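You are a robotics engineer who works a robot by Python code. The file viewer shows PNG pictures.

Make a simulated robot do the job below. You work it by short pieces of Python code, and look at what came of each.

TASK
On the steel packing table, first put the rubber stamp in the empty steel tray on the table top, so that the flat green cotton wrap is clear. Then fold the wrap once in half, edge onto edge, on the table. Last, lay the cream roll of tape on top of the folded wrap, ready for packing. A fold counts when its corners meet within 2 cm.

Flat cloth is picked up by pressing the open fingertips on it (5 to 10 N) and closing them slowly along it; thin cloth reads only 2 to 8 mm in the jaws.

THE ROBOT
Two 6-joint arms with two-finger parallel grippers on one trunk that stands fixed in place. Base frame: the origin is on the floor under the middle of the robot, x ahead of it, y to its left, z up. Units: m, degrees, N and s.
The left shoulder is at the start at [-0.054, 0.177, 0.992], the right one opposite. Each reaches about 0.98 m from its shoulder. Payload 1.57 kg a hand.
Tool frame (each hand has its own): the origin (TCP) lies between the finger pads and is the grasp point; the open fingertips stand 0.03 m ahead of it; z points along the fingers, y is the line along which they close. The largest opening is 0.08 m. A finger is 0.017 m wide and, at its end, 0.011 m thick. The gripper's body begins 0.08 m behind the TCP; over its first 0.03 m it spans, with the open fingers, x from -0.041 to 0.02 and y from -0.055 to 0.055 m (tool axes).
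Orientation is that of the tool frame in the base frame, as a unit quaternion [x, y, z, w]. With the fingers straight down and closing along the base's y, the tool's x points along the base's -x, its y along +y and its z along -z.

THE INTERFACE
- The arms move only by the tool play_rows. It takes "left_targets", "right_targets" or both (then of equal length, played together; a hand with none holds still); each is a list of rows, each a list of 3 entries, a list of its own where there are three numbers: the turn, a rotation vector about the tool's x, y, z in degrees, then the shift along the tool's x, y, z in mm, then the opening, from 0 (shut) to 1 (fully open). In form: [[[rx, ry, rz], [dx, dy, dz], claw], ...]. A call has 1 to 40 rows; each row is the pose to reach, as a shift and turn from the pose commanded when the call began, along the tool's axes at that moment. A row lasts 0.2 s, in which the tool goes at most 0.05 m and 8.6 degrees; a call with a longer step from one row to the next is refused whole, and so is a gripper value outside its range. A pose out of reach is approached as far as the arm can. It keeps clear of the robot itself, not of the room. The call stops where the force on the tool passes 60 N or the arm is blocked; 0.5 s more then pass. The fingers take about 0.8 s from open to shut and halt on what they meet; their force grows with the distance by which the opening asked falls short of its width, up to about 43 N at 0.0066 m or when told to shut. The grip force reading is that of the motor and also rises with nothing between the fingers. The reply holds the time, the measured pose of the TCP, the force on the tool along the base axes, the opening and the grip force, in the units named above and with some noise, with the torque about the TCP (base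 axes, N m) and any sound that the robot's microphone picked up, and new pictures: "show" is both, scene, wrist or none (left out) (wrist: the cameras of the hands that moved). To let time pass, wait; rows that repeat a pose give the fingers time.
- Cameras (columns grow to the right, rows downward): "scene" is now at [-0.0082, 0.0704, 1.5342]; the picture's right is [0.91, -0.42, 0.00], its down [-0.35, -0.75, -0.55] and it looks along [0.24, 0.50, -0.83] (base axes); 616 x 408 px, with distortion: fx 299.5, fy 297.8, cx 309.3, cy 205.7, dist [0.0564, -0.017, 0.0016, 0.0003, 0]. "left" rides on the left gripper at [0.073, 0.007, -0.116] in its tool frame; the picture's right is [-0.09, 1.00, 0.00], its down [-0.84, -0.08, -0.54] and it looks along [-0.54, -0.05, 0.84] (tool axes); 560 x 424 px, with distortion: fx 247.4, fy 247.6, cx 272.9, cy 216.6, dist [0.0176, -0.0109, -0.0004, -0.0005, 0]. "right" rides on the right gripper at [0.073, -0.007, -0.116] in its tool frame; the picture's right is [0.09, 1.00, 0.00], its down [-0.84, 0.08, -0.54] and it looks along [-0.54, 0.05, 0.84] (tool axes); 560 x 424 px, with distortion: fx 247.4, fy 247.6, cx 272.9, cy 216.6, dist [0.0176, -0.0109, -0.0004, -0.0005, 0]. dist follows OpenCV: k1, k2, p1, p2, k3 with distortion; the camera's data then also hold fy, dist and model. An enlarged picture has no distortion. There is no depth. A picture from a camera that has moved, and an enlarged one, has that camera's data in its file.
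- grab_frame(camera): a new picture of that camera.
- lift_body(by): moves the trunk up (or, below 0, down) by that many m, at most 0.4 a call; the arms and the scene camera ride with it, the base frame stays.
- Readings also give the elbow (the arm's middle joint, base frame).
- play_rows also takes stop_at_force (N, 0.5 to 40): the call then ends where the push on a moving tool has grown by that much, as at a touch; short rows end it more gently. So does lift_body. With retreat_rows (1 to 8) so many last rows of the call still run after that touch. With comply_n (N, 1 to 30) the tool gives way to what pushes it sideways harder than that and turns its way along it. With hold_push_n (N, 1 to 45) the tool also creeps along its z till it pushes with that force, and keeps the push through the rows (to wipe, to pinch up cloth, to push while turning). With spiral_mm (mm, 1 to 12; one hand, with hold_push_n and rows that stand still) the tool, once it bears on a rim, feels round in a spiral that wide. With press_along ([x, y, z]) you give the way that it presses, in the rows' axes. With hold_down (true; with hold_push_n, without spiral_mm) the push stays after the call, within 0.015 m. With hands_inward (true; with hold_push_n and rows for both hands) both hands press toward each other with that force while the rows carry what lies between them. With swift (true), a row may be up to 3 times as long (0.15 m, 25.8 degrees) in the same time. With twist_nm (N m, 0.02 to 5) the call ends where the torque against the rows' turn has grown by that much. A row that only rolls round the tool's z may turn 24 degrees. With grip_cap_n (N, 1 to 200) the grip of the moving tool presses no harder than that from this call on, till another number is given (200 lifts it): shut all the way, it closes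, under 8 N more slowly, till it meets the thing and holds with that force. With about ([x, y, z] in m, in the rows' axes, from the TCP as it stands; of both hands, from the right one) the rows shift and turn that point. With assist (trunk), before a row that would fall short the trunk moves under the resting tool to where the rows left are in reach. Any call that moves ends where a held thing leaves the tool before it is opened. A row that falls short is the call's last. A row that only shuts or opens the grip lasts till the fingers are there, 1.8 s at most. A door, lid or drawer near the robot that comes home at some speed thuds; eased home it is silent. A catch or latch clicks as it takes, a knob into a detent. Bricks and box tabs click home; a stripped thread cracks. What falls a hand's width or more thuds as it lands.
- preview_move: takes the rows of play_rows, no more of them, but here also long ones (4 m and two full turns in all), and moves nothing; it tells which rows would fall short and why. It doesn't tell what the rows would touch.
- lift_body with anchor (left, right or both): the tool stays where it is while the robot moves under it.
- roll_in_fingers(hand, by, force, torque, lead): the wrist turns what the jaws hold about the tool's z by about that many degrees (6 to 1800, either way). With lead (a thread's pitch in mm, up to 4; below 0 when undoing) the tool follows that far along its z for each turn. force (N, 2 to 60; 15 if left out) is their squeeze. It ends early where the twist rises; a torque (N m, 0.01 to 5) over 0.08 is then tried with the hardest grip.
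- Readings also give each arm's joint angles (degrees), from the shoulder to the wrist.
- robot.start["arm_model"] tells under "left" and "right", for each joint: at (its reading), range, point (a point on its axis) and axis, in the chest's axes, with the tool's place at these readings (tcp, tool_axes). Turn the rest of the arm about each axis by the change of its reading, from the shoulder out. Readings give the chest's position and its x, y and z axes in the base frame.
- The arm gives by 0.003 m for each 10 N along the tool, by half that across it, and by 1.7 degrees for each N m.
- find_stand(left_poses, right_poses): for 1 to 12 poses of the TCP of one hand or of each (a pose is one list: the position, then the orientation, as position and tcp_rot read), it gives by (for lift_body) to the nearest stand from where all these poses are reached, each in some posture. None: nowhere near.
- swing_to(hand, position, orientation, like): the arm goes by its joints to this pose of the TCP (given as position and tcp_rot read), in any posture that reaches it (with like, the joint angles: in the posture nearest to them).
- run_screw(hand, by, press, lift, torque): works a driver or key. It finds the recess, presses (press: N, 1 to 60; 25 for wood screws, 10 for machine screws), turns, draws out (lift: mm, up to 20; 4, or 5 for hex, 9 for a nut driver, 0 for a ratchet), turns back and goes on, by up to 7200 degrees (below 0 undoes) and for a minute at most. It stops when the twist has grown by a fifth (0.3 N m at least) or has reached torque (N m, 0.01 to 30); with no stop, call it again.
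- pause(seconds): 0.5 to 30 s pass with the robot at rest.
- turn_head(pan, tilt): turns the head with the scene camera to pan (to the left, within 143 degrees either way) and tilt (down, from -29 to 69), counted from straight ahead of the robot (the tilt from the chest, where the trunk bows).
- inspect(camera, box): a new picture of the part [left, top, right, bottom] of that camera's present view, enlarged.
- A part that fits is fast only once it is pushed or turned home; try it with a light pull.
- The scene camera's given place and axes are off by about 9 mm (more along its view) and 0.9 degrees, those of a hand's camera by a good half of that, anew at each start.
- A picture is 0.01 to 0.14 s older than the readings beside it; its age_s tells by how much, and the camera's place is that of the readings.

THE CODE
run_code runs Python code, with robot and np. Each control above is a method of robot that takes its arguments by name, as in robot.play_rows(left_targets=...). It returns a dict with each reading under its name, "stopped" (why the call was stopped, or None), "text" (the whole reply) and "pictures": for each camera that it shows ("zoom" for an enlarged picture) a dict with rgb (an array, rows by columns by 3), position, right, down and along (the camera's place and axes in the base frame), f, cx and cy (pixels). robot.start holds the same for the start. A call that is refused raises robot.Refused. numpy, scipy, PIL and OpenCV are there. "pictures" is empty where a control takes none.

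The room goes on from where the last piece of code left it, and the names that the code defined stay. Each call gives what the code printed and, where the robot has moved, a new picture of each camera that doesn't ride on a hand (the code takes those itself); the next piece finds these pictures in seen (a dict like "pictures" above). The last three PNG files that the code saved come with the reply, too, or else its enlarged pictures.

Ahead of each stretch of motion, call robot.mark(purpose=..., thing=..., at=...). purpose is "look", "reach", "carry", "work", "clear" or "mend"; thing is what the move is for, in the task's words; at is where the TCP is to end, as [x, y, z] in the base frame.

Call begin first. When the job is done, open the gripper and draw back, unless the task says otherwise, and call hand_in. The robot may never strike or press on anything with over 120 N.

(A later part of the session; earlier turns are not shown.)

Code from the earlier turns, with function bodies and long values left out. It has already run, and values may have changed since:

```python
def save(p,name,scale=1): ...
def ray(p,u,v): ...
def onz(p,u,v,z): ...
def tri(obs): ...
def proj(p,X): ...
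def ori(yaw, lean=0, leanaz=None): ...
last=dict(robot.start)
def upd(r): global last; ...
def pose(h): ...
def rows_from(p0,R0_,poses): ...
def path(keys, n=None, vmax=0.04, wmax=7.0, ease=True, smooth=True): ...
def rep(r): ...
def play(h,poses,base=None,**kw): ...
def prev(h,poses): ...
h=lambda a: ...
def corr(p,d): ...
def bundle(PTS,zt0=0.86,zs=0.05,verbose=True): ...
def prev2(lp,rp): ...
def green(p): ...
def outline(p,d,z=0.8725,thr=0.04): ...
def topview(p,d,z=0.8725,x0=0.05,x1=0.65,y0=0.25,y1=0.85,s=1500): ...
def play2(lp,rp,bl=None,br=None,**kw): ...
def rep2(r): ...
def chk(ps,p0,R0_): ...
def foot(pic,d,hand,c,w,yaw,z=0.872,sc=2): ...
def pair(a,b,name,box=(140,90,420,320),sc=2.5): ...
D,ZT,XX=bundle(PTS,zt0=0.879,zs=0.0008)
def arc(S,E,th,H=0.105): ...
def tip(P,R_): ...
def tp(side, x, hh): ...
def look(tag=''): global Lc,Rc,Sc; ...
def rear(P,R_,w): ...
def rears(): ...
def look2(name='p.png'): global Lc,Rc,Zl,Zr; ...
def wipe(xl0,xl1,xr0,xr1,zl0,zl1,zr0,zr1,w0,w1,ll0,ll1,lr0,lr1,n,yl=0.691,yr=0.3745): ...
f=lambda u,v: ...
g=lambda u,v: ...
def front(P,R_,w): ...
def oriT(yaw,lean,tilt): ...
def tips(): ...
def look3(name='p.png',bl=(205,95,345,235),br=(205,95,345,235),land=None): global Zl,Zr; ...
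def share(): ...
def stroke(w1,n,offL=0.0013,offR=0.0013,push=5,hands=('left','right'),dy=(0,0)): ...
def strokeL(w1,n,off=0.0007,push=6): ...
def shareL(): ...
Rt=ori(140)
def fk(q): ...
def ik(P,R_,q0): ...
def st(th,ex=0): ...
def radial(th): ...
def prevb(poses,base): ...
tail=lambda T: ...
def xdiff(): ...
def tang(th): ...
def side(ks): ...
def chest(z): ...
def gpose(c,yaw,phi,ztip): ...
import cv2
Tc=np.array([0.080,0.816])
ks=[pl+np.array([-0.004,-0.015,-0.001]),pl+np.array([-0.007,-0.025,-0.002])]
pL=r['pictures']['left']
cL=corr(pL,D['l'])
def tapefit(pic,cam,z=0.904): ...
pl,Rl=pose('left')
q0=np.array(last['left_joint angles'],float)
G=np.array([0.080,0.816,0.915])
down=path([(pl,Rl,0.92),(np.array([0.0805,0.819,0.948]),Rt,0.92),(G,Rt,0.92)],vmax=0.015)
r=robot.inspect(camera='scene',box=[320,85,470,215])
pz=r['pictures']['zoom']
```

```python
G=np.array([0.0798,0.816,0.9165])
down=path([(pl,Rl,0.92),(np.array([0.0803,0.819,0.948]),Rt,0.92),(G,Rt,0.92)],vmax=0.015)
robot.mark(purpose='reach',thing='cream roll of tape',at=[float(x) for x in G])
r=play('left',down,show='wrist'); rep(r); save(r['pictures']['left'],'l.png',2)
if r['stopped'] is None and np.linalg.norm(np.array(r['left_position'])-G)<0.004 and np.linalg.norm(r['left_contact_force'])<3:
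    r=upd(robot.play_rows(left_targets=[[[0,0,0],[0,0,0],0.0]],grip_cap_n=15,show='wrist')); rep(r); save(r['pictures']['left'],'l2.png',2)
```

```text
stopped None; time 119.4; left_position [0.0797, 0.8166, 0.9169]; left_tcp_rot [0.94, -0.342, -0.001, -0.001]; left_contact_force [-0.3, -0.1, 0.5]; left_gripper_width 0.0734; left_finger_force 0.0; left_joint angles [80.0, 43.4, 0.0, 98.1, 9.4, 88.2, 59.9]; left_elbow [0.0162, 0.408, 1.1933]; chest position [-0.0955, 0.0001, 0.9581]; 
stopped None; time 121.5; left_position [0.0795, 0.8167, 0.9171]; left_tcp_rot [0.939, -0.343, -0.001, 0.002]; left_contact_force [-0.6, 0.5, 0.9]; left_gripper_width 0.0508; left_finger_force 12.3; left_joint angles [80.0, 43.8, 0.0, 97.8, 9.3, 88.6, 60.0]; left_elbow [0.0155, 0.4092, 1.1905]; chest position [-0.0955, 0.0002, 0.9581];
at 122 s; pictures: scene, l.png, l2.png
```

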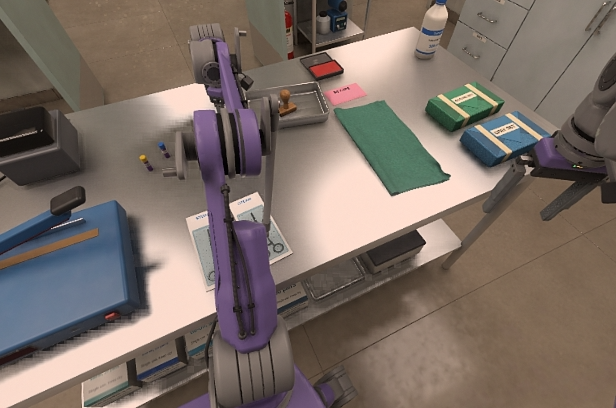

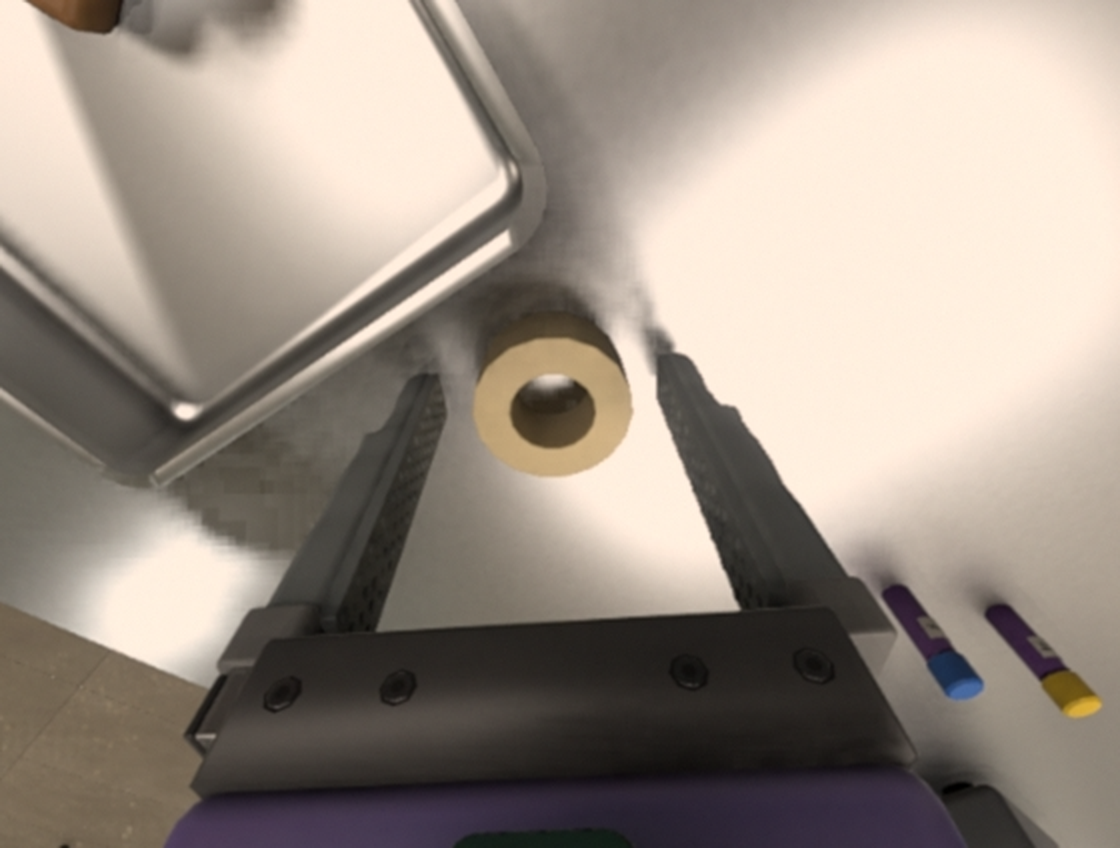

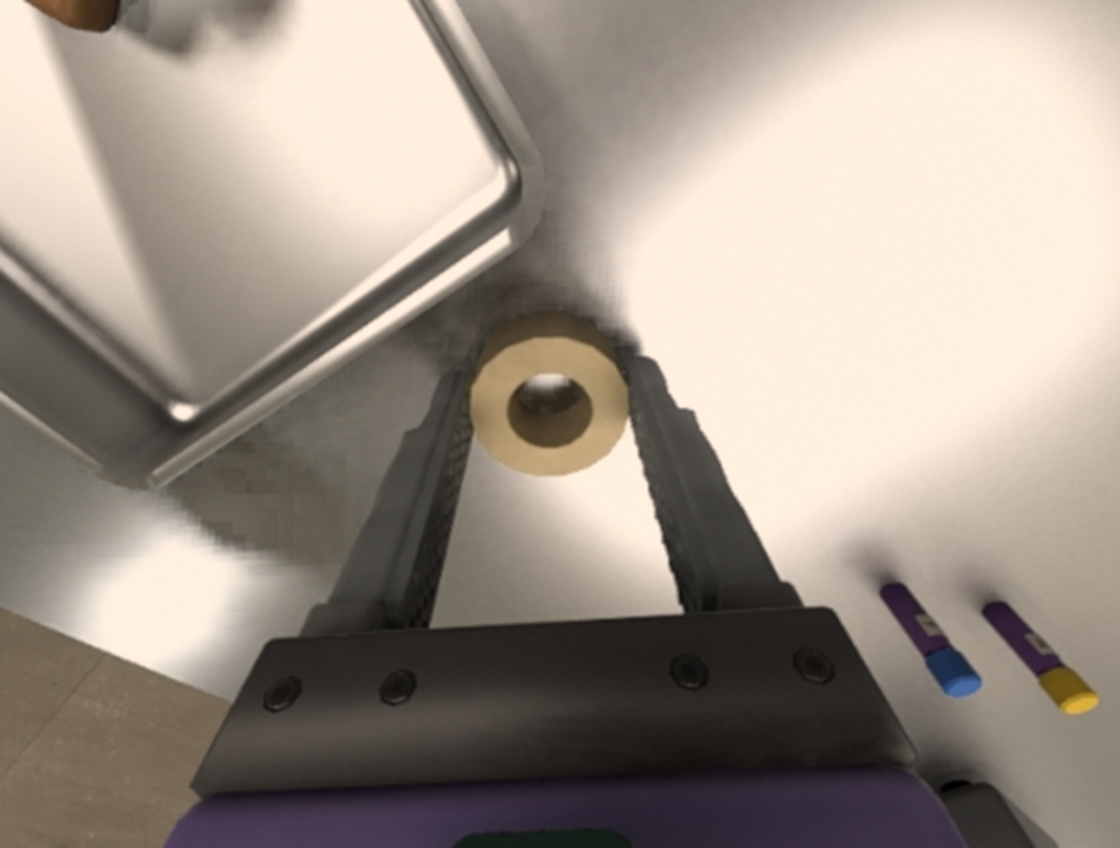

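```python
cz=corr(pz,D['s'])
C4=np.array([onz(cz,u,v,0.883) for u,v in [(118,76),(277,48),(480,298),(298,352)]]); print(C4.round(3),C4.mean(0))
W=np.array([0.457,0.548]); assert np.linalg.norm(C4.mean(0)[:2]-W)<0.02
pl,Rl=pose('left'); Rp=ori(100)
keys=[(pl,Rl,0),(np.array([0.080,0.812,0.955]),Rt,0),(np.array([0.125,0.765,0.985]),ori(135),0),(np.array([0.39,0.59,0.98]),ori(106),0),(np.array([W[0]-0.004,W[1]+0.003,0.955]),Rp,0),(np.array([W[0],W[1],0.936]),Rp,0)]
car=path(keys,vmax=0.035)
t=prev('left',car); print(len(car),t); print(np.array([p for p,_,_ in car]).round(3))
if t.startswith('every'):
    robot.mark(purpose='carry',thing='cream roll of tape',at=[float(W[0]),float(W[1]),0.921])
    r=play('left',car,show='wrist'); rep(r); save(r['pictures']['left'],'l.png',2)
```

```text
[[0.396 0.758 0.883]
 [0.565 0.726 0.883]
 [0.532 0.371 0.883]
 [0.364 0.39  0.883]] [0.4643 0.5612 0.883 ]
18 every row is in reach
[[0.08  0.816 0.927]
 [0.08  0.813 0.951]
 [0.09  0.799 0.971]
 [0.116 0.773 0.984]
 [0.14  0.752 0.985]
 [0.165 0.733 0.985]
 [0.192 0.714 0.985]
 [0.219 0.695 0.984]
 [0.247 0.677 0.984]
 [0.276 0.659 0.984]
 [0.305 0.642 0.983]
 [0.334 0.625 0.982]
 [0.362 0.607 0.981]
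 [0.389 0.59  0.98 ]
 [0.42  0.571 0.975]
 [0.447 0.555 0.962]
 [0.456 0.549 0.945]
 [0.457 0.548 0.936]]
stopped stopped in row 11 (left hand): the held thing left the tool; the commanded pose is now the measured one; time 124.0; left_position [0.2427, 0.6807, 0.9835]; left_tcp_rot [0.874, -0.485, 0.001, -0.001]; left_contact_force [0.2, 1.2, 0.1]; left_gripper_width 0.0348; left_finger_force 0.0; left_joint angles [62.6, 26.1, 0.0, 91.9, 8.7, 85.5, 59.0]; left_elbow [0.0526, 0.3106, 1.2477]; chest position [-0.0958, 0.0003, 0.958];
at 124 s; pictures: scene, l.png
```

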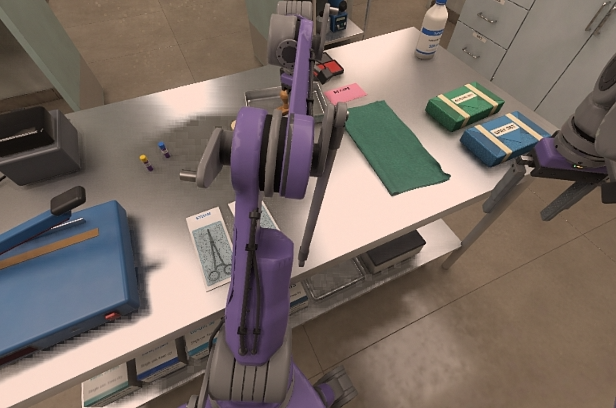

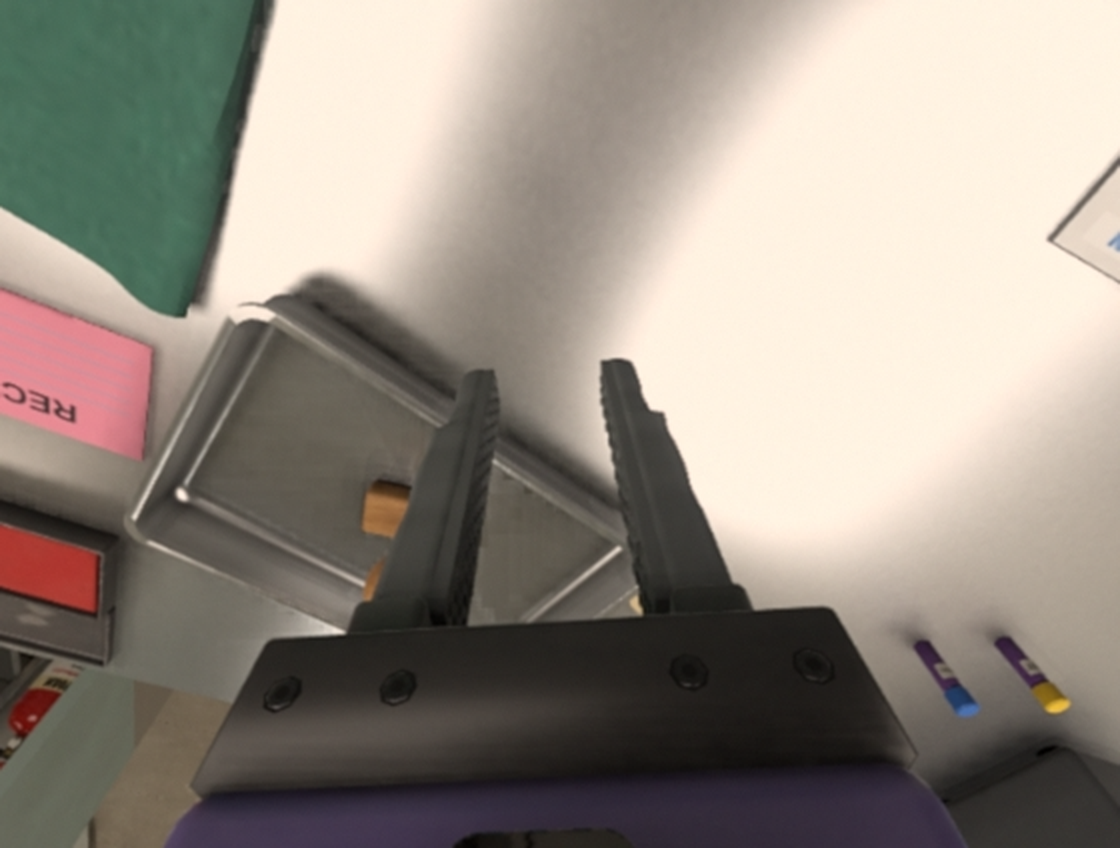

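```python
print(r['text'])
z1=robot.inspect(camera='scene',box=[200,85,320,165]); save(z1['pictures']['zoom'],'z1.png',2)
z2=robot.inspect(camera='left',box=[250,240,390,340]); save(z2['pictures']['zoom'],'z2.png',2)
cs_=corr(z1['pictures']['zoom'],D['s']); print(proj(cs_,np.array([0.08,0.816,0.904])))
```

```text
time: 124.0
left_position: [0.2427, 0.6807, 0.9835]
left_tcp_rot: [0.874, -0.485, 0.001, -0.001]
left_contact_force: [0.2, 1.2, 0.1]
left_torque: [0.0, -0.06, 0.02]
left_gripper_width: 0.0348
left_finger_force: 0.0
left_joint angles: [62.6, 26.1, 0.0, 91.9, 8.7, 85.5, 59.0]
left_elbow: [0.0526, 0.3106, 1.2477]
right_position: [0.4203, 0.1789, 1.0932]
right_tcp_rot: [-0.462, 0.887, 0.0, 0.001]
right_contact_force: [0.0, 0.0, -0.6]
right_torque: [0.01, -0.04, 0.02]
right_gripper_width: 0.0791
right_finger_force: 0.1
right_joint angles: [-40.2, 28.2, 0.0, 65.1, -6.2, 82.6, -14.4]
right_elbow: [0.1083, -0.0717, 1.23]
left joints allow a turn about the tool's z of: [230.0, -110.0]
trunk travel left (down, up): [-0.238, 0.09]
chest position: [-0.0958, 0.0003, 0.958]
chest axes: [[0.9861, -0.0001, -0.1663], [0.0001, 1.0, -0.0002], [0.1663, 0.0002, 0.9861]]
head pan, tilt: [64.9, 56.3]
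stopped in row 11 (left hand): the held thing left the tool; the commanded pose is now the measured one
[[160.1386 188.9442]]
at 126 s; pictures: z1.png, z2.png
```

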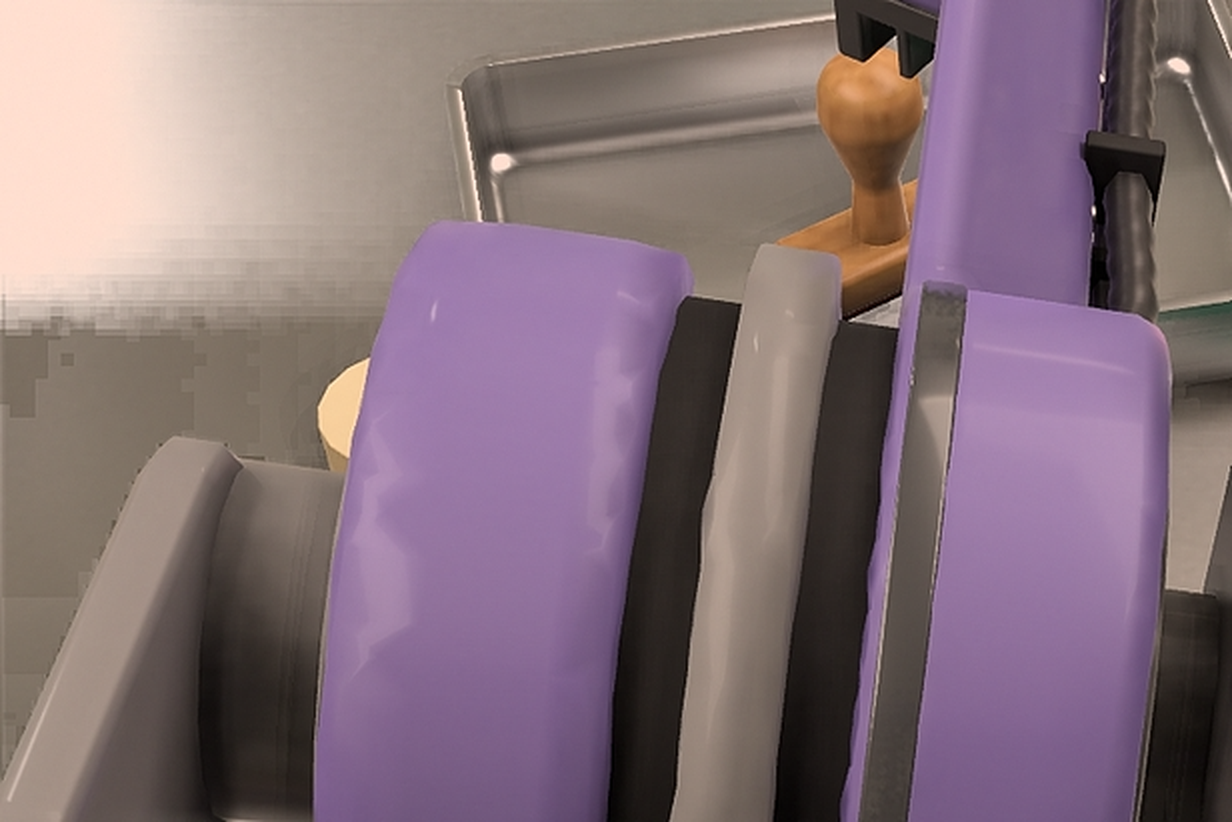

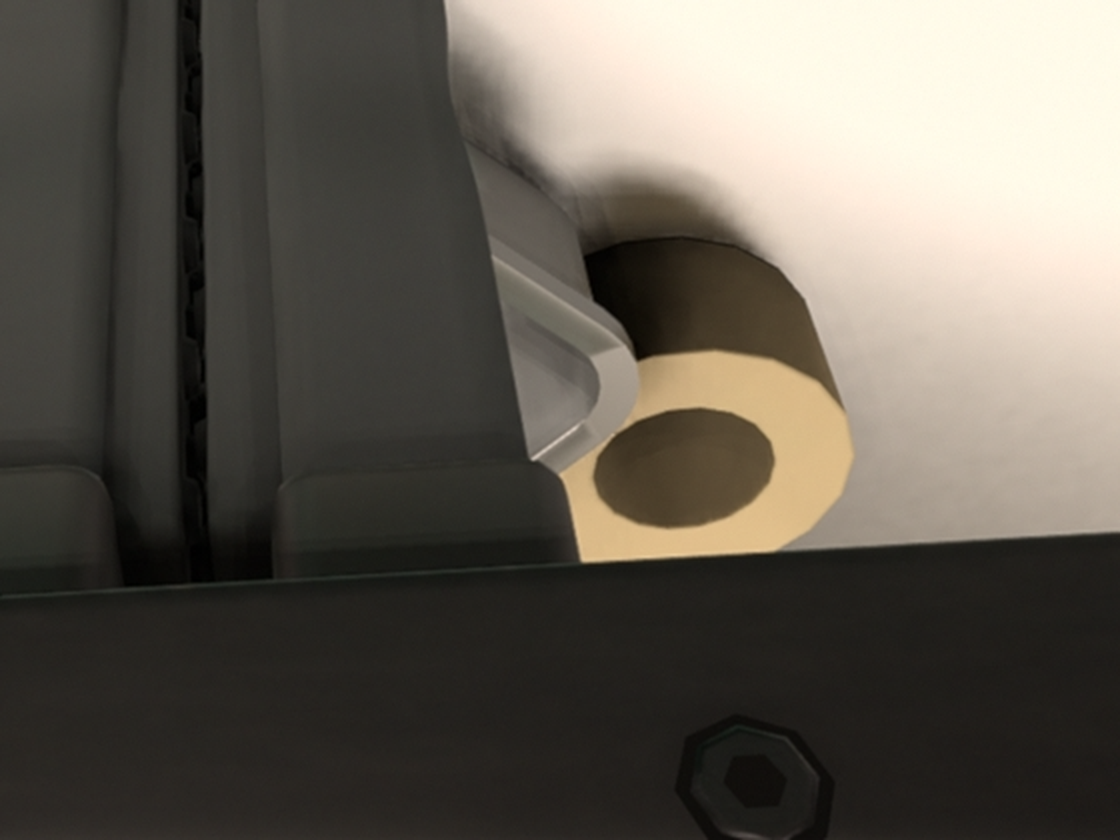

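```python
p2=z2['pictures']['zoom']; c2=corr(p2,D['l']); print(p2['rgb'].shape)
for name,uv in [('hole c',(684,467)),('hole L',(594,475)),('hole R',(775,458)),('hole T',(690,408)),('hole B',(678,528)),('out R',(853,450)),('out T',(710,350))]:
    print(name,onz(c2,*h(uv),0.904).round(4))
print('bottom T',onz(c2,*h((690,238)),0.8795).round(4))
for uv in [(636,380),(560,470),(495,237)]: print('rim',onz(c2,*h(uv),0.913).round(4))
print('scene left edge',onz(cs_,*h((318,410)),0.904).round(4),'tray far-left',onz(cs_,*h((447,88)),0.913).round(4),'stamp',onz(cs_,*h((870,95)),0.943).round(4))
# earlier pictures for comparison
print('before: near-left corner',onz(cL,*h((622,100)),0.913).round(4),onz(cL,*h((610,158)),0.913).round(4),onz(cL,*h((303,372)),0.913).round(4))
r=robot.grab_frame(camera='left'); pL2=r['pictures']['left']; save(pL2,'l.png',2)
z3=robot.inspect(camera='left',box=[215,155,335,245]); save(z3['pictures']['zoom'],'z3.png',2)
```

```text
(420, 560, 3)
hole c [0.1026 0.7936 0.904 ]
hole L [0.1138 0.8013 0.904 ]
hole R [0.0915 0.7858 0.904 ]
hole T [0.1092 0.7824 0.904 ]
hole B [0.0955 0.8058 0.904 ]
out R [0.0821 0.7791 0.904 ]
out T [0.1136 0.771  0.904 ]
bottom T [0.1106 0.7712 0.8795]
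rim [0.1267 0.7734 0.913 ]
rim [0.1261 0.7941 0.913 ]
rim [0.1585 0.7589 0.913 ]
scene left edge [0.0753 0.8032 0.904 ] tray far-left [0.1542 0.9189 0.913 ] stamp [0.2569 0.8176 0.943 ]
before: near-left corner [0.1326 0.7734 0.913 ] [0.124  0.7855 0.913 ] [0.1538 0.9172 0.913 ]
at 126 s; pictures: l.png, z3.png
```

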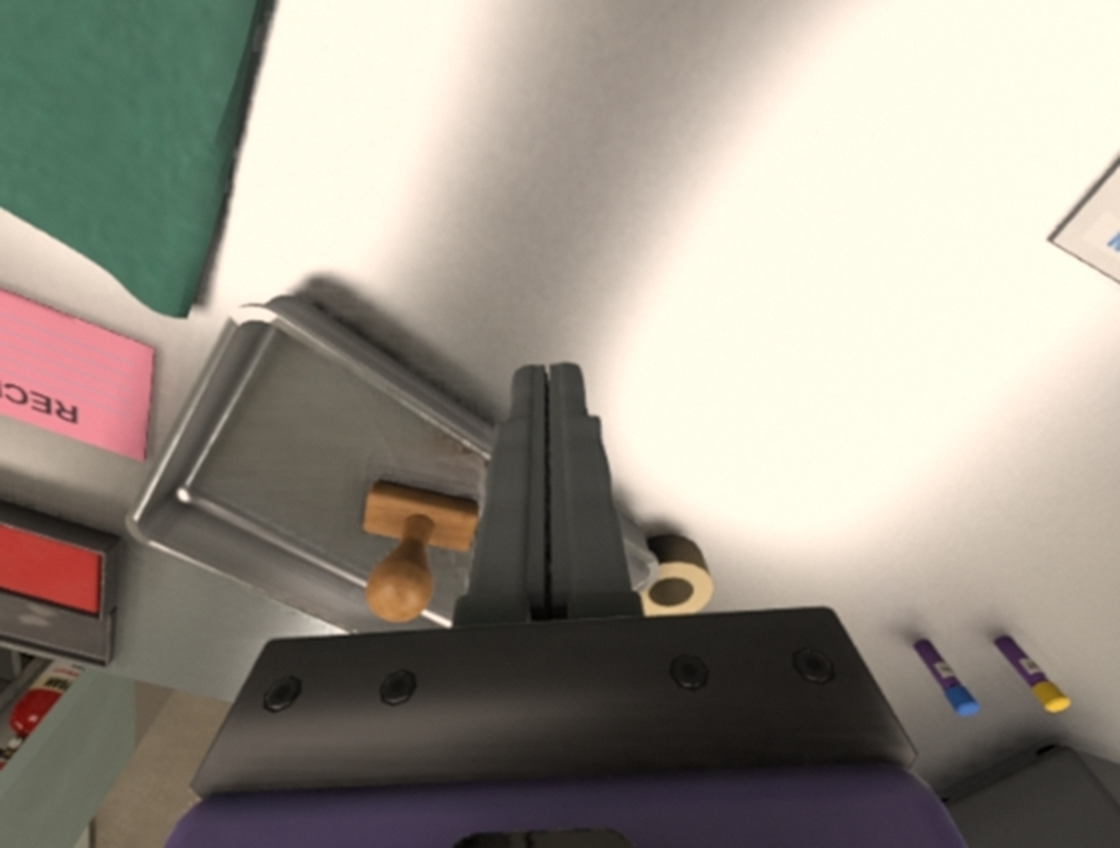

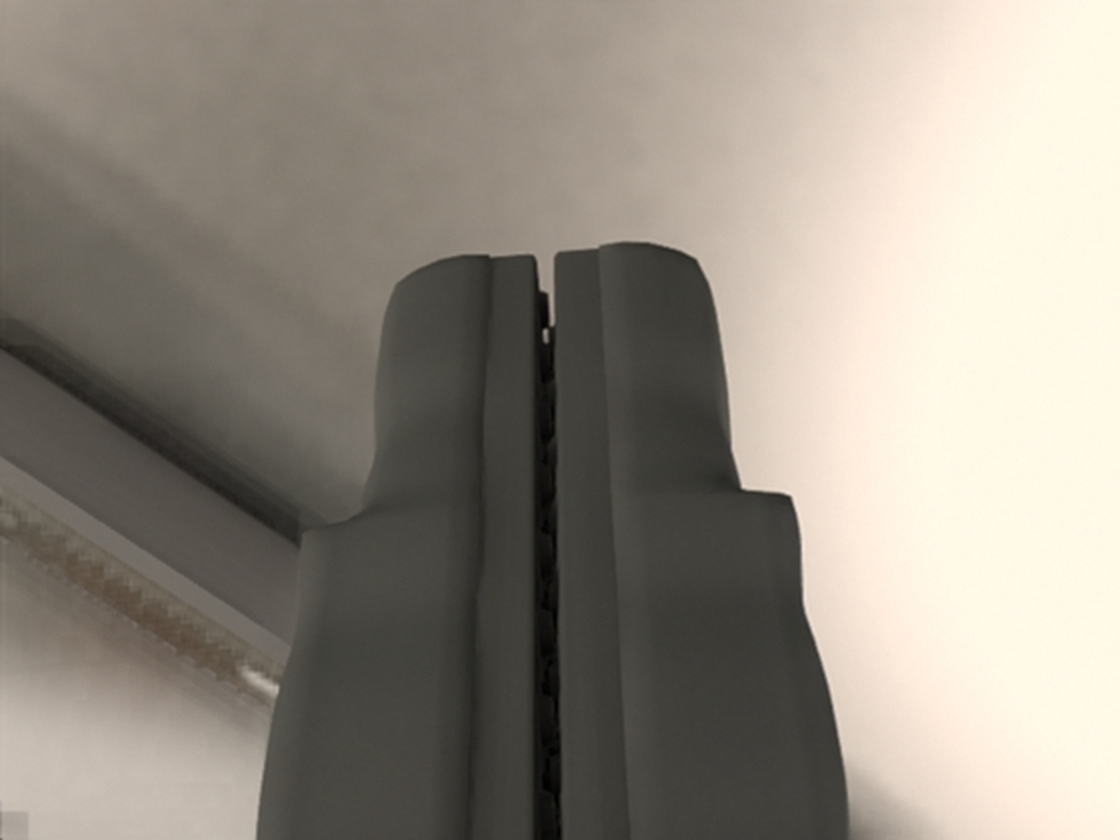

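```python
Tc=np.array([0.102,0.794]); Rg=ori(167)
pl,Rl=pose('left')
H=np.array([Tc[0],Tc[1],0.955])
back=path([(pl,Rl,0.3),(np.array([0.125,0.775,0.975]),ori(161),0.9),(H,Rg,0.9)],vmax=0.035,wmax=7)
t=prev('left',back); print(len(back),t)
if t.startswith('every'):
    robot.mark(purpose='mend',thing='cream roll of tape',at=[float(Tc[0]),float(Tc[1]),0.914])
    r=play('left',back,show='wrist',grip_cap_n=200); rep(r); pL=r['pictures']['left']
    pL=robot.grab_frame(camera='left')['pictures']['left']; save(pL,'l.png',2)
    z2=robot.inspect(camera='left',box=[195,105,355,225]); save(z2['pictures']['zoom'],'z2.png',2)
```

```text
9 every row is in reach
stopped None; time 128.2; left_position [0.1013, 0.7946, 0.9568]; left_tcp_rot [0.994, -0.113, 0.0, 0.001]; left_contact_force [0.0, -0.2, 0.2]; left_gripper_width 0.0715; left_finger_force 0.0; left_joint angles [78.3, 38.6, 0.0, 93.7, 9.4, 88.2, 88.7]; left_elbow [0.0232, 0.3848, 1.2112]; chest position [-0.0955, -0.0, 0.9581];
at 128 s; pictures: scene, l.png, z2.png
```

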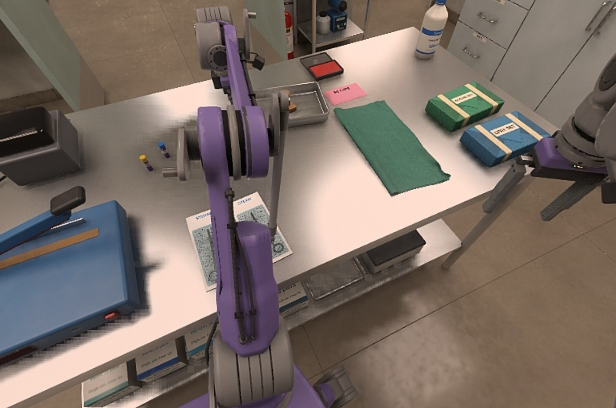

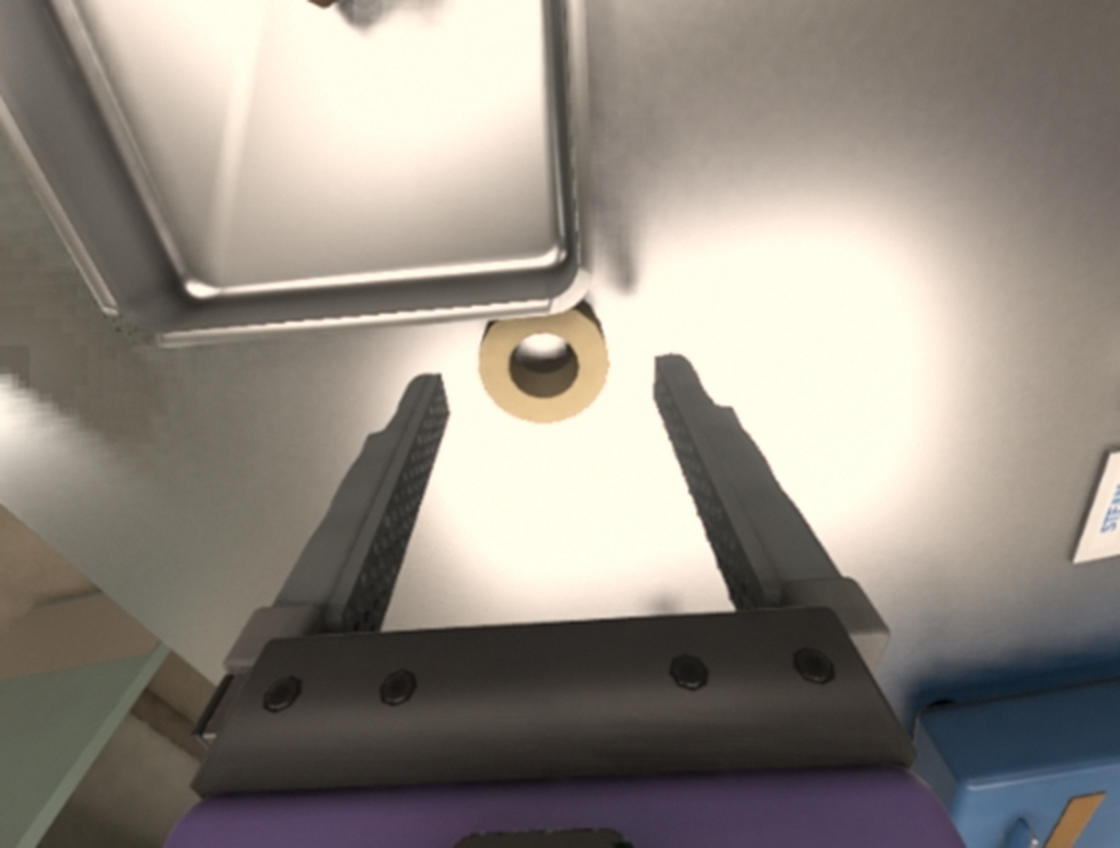

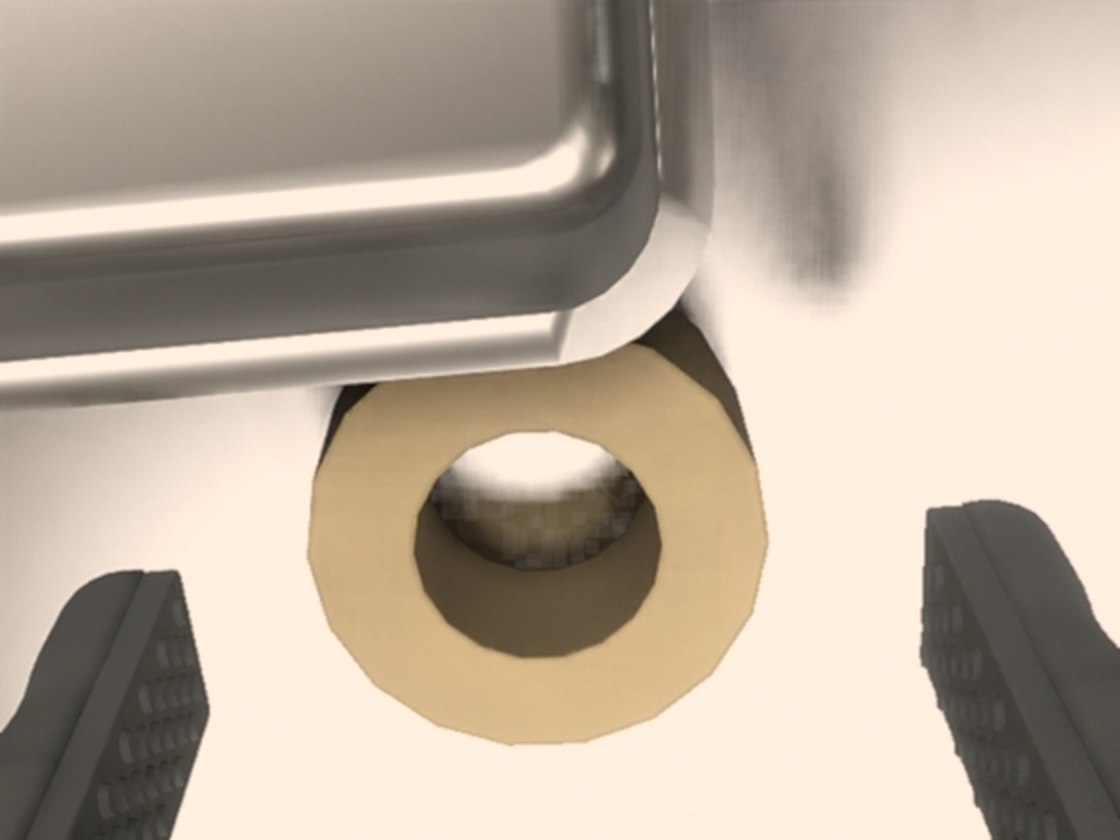

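```python
p2=z2['pictures']['zoom']; c2=corr(p2,D['l']); pl,Rl=pose('left')
pts=[(308,550),(330,630),(375,685),(437,724),(513,745),(585,741),(655,716),(714,672),(754,610),(768,540),(755,462),(718,398),(655,349),(345,415),(316,480)]
def cfit(cam,pts,z):
    Pz=np.array([onz(cam,*h(p),z) for p in pts])[:,:2]
    A=np.c_[2*Pz,np.ones(len(Pz))];s=np.linalg.lstsq(A,(Pz**2).sum(1),rcond=None)[0]
    return s[:2].round(4),round(2*np.sqrt(s[2]+s[0]**2+s[1]**2),4)
for z in (0.900,0.904,0.908): print(z,cfit(c2,pts,z))
print('rim',[onz(c2,*h(p),0.913).round(4) for p in [(560,364),(100,404)]])
o=Rl.inv().apply(np.array(c2['position'])-pl)
for uv in [(178,571),(208,712),(928,510),(921,660)]:
    P=onz(c2,*h(uv),0.9);dv=Rl.inv().apply(P-np.array(c2['position']))
    t=(0.03-o[2])/dv[2];print(uv,(o+dv*t).round(4))
```

```text
0.9 (array([0.0982, 0.7963]), np.float64(0.0521))
0.904 (array([0.0999, 0.7957]), np.float64(0.0509))
0.908 (array([0.1017, 0.7951]), np.float64(0.0498))
rim [array([0.1221, 0.7861, 0.913 ]), array([0.1325, 0.8309, 0.913 ])]
(178, 571) [ 0.0097 -0.0347  0.03  ]
(208, 712) [-0.0061 -0.0349  0.03  ]
(928, 510) [0.0096 0.0373 0.03  ]
(921, 660) [-0.0066  0.0371  0.03  ]
at 128 s; pictures: none, as the robot has not moved
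```

```python
G=np.array([0.0993,0.7965,0.9143]); pl,Rl=pose('left')
down=path([(pl,Rl,0.9),(G+[0,0,0.02],Rg,0.88),(G,Rg,0.85)],vmax=0.015)
robot.mark(purpose='mend',thing='cream roll of tape',at=[float(x) for x in G])
r=play('left',down); rep(r)
if r['stopped'] is None and np.linalg.norm(np.array(r['left_position'])-G)<0.004 and np.linalg.norm(r['left_contact_force'])<3:
    r=upd(robot.play_rows(left_targets=[[[0,0,0],[0,0,0],0.55]],show='wrist')); rep(r); save(r['pictures']['left'],'l.png',2)
    if r['left_finger_force']>22 and r['left_gripper_width']>0.047:
        pl,Rl=pose('left'); nn=np.array([0.974,-0.226,0])
        ks=[pl-nn*0.004+[0,0,0.0015],pl-nn*0.009+[0,0,0.004],pl-nn*0.012+[0,0,0.012],pl-nn*0.012+[0,0,0.02]]
        robot.mark(purpose='carry',thing='cream roll of tape',at=[0.46,0.555,0.918])
        r=play('left',[(k,Rl,0.55) for k in ks],show='wrist'); rep(r); save(r['pictures']['left'],'l2.png',2)
```

```text
stopped None; time 129.7; left_position [0.0989, 0.7949, 0.9133]; left_tcp_rot [0.994, -0.113, 0.0, 0.001]; left_contact_force [-0.1, 0.2, 0.8]; left_gripper_width 0.0685; left_finger_force 0.0; left_joint angles [77.9, 40.3, 0.0, 100.4, 9.4, 88.1, 89.0]; left_elbow [0.0252, 0.3906, 1.2058]; chest position [-0.0956, 0.0001, 0.9581]; 
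stopped None; time 130.9; left_position [0.099, 0.7949, 0.9134]; left_tcp_rot [0.994, -0.113, 0.0, 0.001]; left_contact_force [0.2, -0.3, 0.3]; left_gripper_width 0.05; left_finger_force 42.8; left_joint angles [77.9, 40.3, 0.0, 100.4, 9.3, 88.1, 89.0]; left_elbow [0.0252, 0.3906, 1.2058]; chest position [-0.0955, 0.0001, 0.9581]; 
stopped None; time 132.1; left_position [0.0876, 0.7985, 0.9325]; left_tcp_rot [0.994, -0.113, 0.0, 0.001]; left_contact_force [0.3, 0.2, 0.4]; left_gripper_width 0.05; left_finger_force 42.4; left_joint angles [79.3, 39.8, 0.0, 97.4, 9.4, 88.3, 87.7]; left_elbow [0.0145, 0.3888, 1.2053]; chest position [-0.0955, 0.0001, 0.9581];
at 132 s; pictures: scene, l.png, l2.png
```

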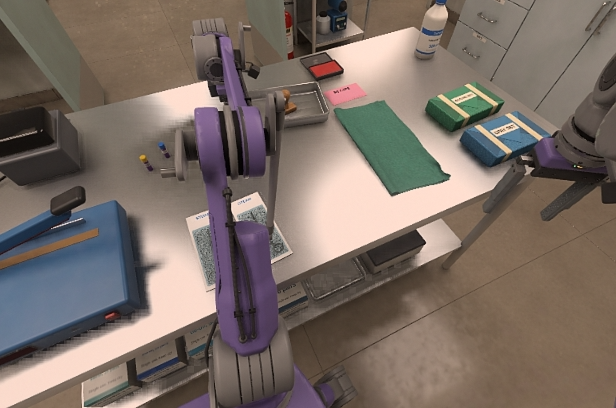

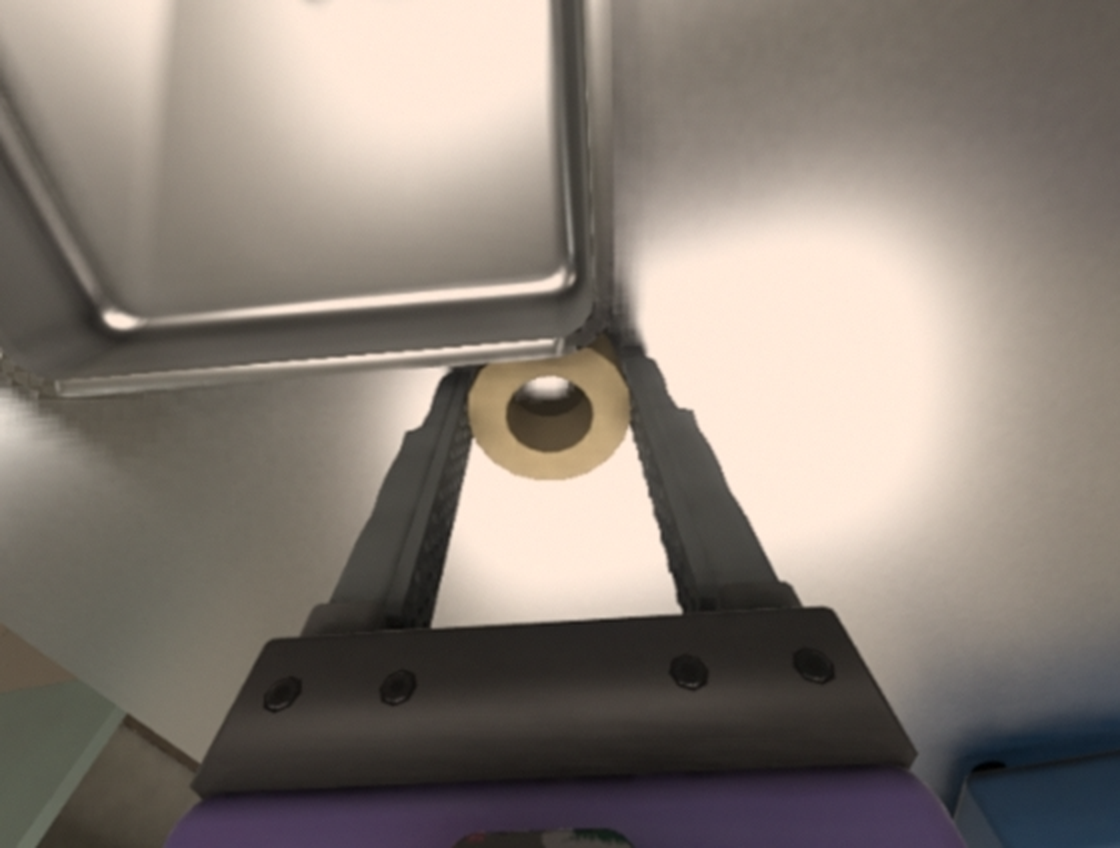

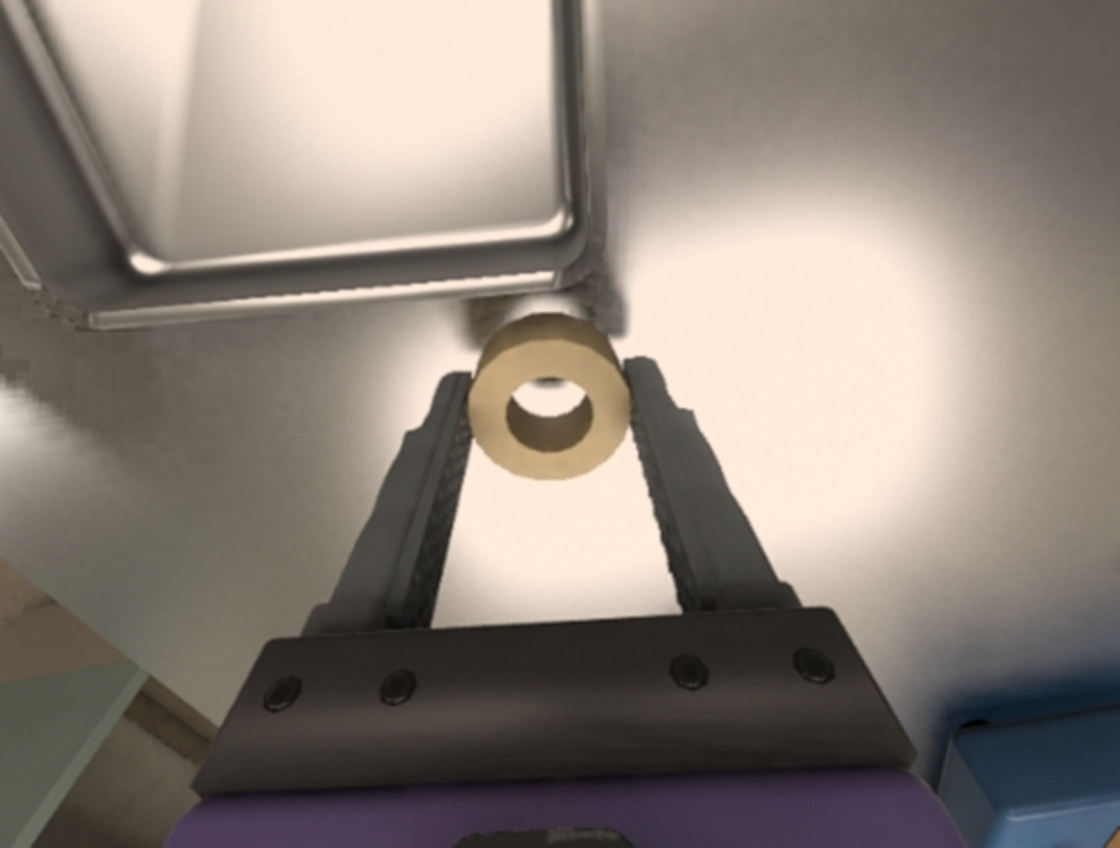

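```python
W=np.array([0.461,0.557]); pl,Rl=pose('left'); Rp=ori(127); c=0.55
keys=[(pl,Rl,c),(np.array([0.089,0.780,0.957]),ori(165),c),(np.array([0.15,0.705,0.964]),ori(157),c),(np.array([0.39,0.585,0.96]),ori(132),c),(np.array([W[0]-0.006,W[1]+0.002,0.946]),Rp,c),(np.array([W[0],W[1],0.932]),Rp,c)]
car=path(keys,vmax=0.03)
t=prev('left',car); print(len(car),t); print(np.array([p for p,_,_ in car]).round(3))
if t.startswith('every'):
    robot.mark(purpose='carry',thing='cream roll of tape',at=[float(W[0]),float(W[1]),0.917])
    r=play('left',car,show='wrist'); rep(r); save(r['pictures']['left'],'l.png',2)
```

```text
19 every row is in reach
[[0.088 0.794 0.94 ]
 [0.089 0.782 0.956]
 [0.097 0.76  0.96 ]
 [0.116 0.737 0.963]
 [0.139 0.714 0.964]
 [0.161 0.697 0.964]
 [0.183 0.681 0.964]
 [0.207 0.667 0.964]
 [0.232 0.654 0.964]
 [0.258 0.641 0.963]
 [0.285 0.629 0.963]
 [0.312 0.618 0.962]
 [0.339 0.607 0.962]
 [0.365 0.595 0.961]
 [0.391 0.584 0.96 ]
 [0.42  0.572 0.957]
 [0.447 0.562 0.95 ]
 [0.459 0.558 0.94 ]
 [0.461 0.557 0.932]]
stopped None; time 136.4; left_position [0.4608, 0.5563, 0.9323]; left_tcp_rot [0.895, -0.447, 0.002, -0.001]; left_contact_force [0.4, -0.2, 0.2]; left_gripper_width 0.05; left_finger_force 42.1; left_joint angles [38.0, 35.7, 0.0, 89.1, 6.1, 82.3, 88.5]; left_elbow [0.1351, 0.2984, 1.2031]; chest position [-0.0954, 0.0001, 0.9581];
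at 136 s; pictures: scene, l.png
```

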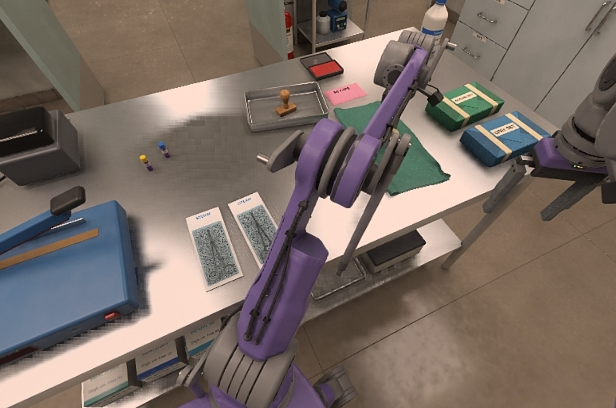

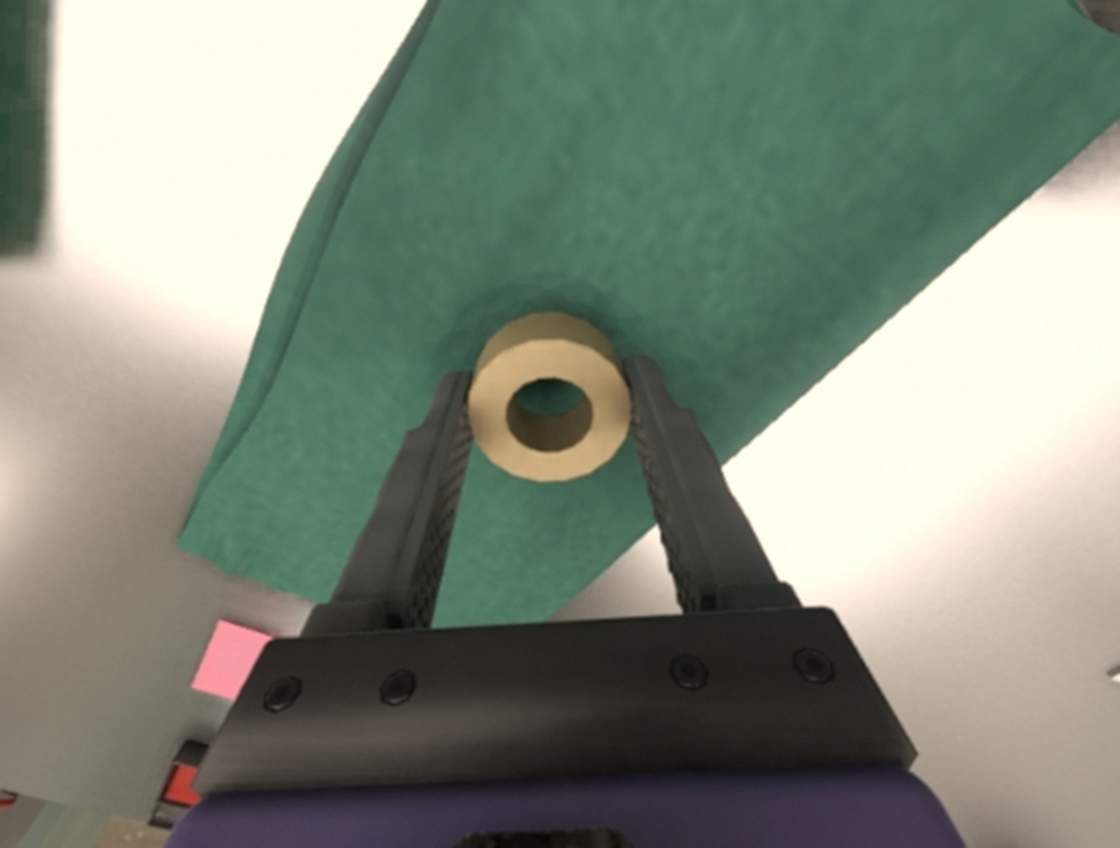

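```python
pl,Rl=pose('left')
ks=[np.array([pl[0],pl[1],z]) for z in (0.928,0.924,0.921,0.919,0.9175,0.9163)]
robot.mark(purpose='carry',thing='cream roll of tape',at=[float(pl[0]),float(pl[1]),0.9165])
r=play('left',[(k,Rl,0.55) for k in ks],stop_at_force=2.0,show='wrist'); rep(r); save(r['pictures']['left'],'l.png',2)
```

```text
stopped None; time 137.9; left_position [0.4606, 0.5579, 0.9143]; left_tcp_rot [0.895, -0.447, -0.002, -0.002]; left_contact_force [-0.4, 0.4, 0.3]; left_gripper_width 0.05; left_finger_force 42.7; left_joint angles [37.8, 36.3, 0.0, 91.8, 5.6, 82.5, 88.7]; left_elbow [0.1386, 0.3014, 1.1986]; chest position [-0.0955, 0.0001, 0.9581];
at 138 s; pictures: scene, l.png
```

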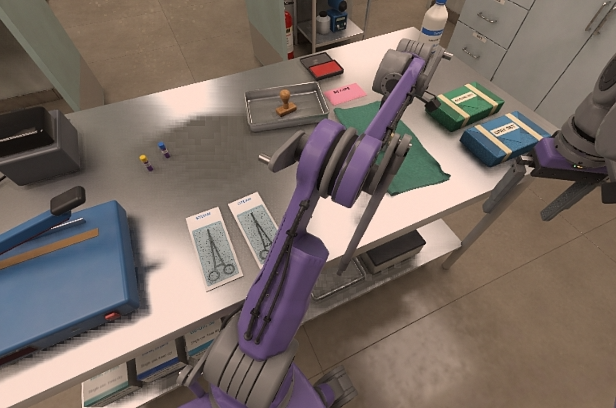

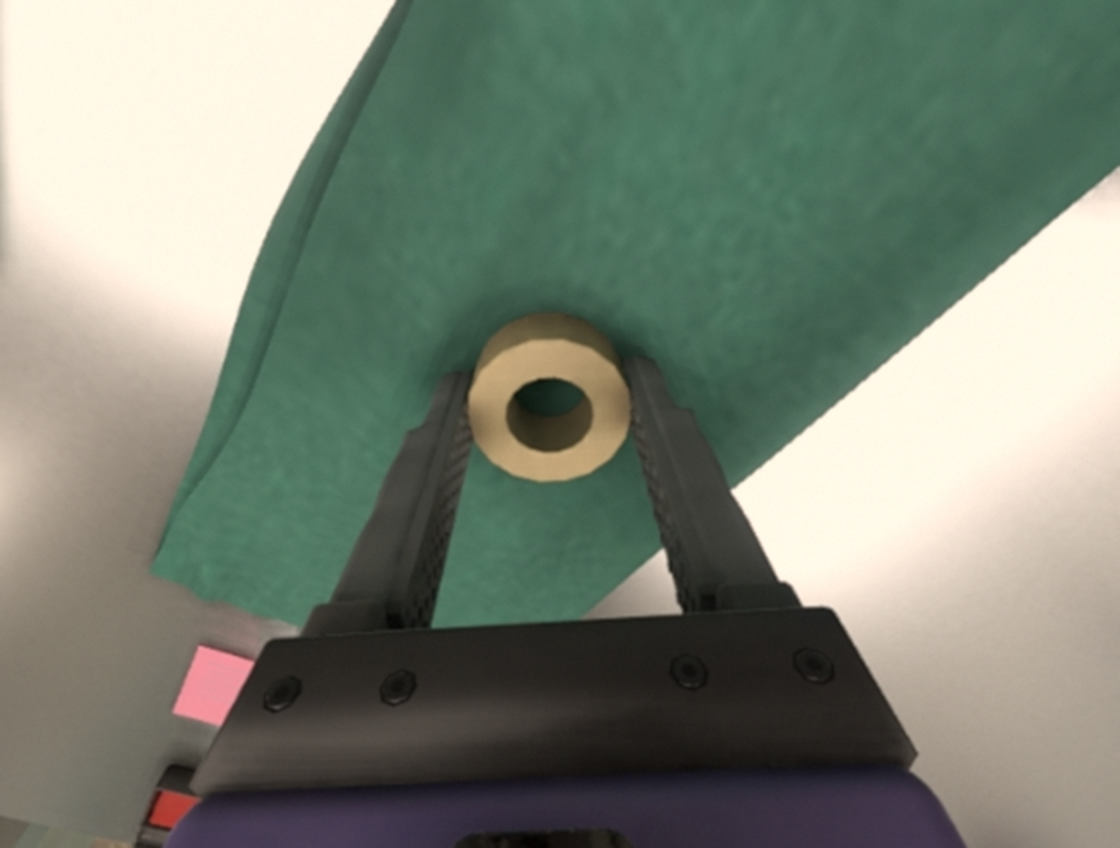

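```python
pl,Rl=pose('left')
E=np.array([0.40,0.50,1.07])
robot.mark(purpose='clear',thing='cream roll of tape',at=[float(x) for x in E])
r=upd(robot.play_rows(left_targets=[[[0,0,0],[0,0,0],0.77]])); rep(r)
if r['left_gripper_width']>0.057:
    pl,Rl=pose('left')
    up=path([(pl,Rl,0.77),(pl+[0,0,0.045],Rl,0.85),(E,Rl,1.0)],vmax=0.03)
    r=play('left',up); rep(r)
pL=robot.grab_frame(camera='left')['pictures']['left']; save(pL,'l.png',2)
pz=robot.inspect(camera='scene',box=[320,85,470,215])['pictures']['zoom']; save(pz,'z.png',2)
pR=robot.grab_frame(camera='right')['pictures']['right']; save(pR,'r.png',2)
```

```text
stopped None; time 138.7; left_position [0.4605, 0.558, 0.9144]; left_tcp_rot [0.895, -0.447, -0.002, -0.002]; left_contact_force [-0.2, -0.9, -1.0]; left_gripper_width 0.0614; left_finger_force 0.0; left_joint angles [37.8, 36.3, 0.0, 91.8, 5.6, 82.5, 88.7]; left_elbow [0.1386, 0.3014, 1.1986]; chest position [-0.0955, 0.0001, 0.9581]; 
stopped None; time 140.9; left_position [0.3993, 0.4981, 1.0708]; left_tcp_rot [0.895, -0.447, -0.002, -0.002]; left_contact_force [0.5, 0.5, -0.4]; left_gripper_width 0.0775; left_finger_force 0.0; left_joint angles [38.5, 18.7, 0.0, 74.4, 5.7, 82.5, 88.0]; left_elbow [0.0727, 0.2457, 1.2608]; chest position [-0.0955, 0.0001, 0.9581];
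at 141 s; pictures: scene, l.png, z.png, r.png
```

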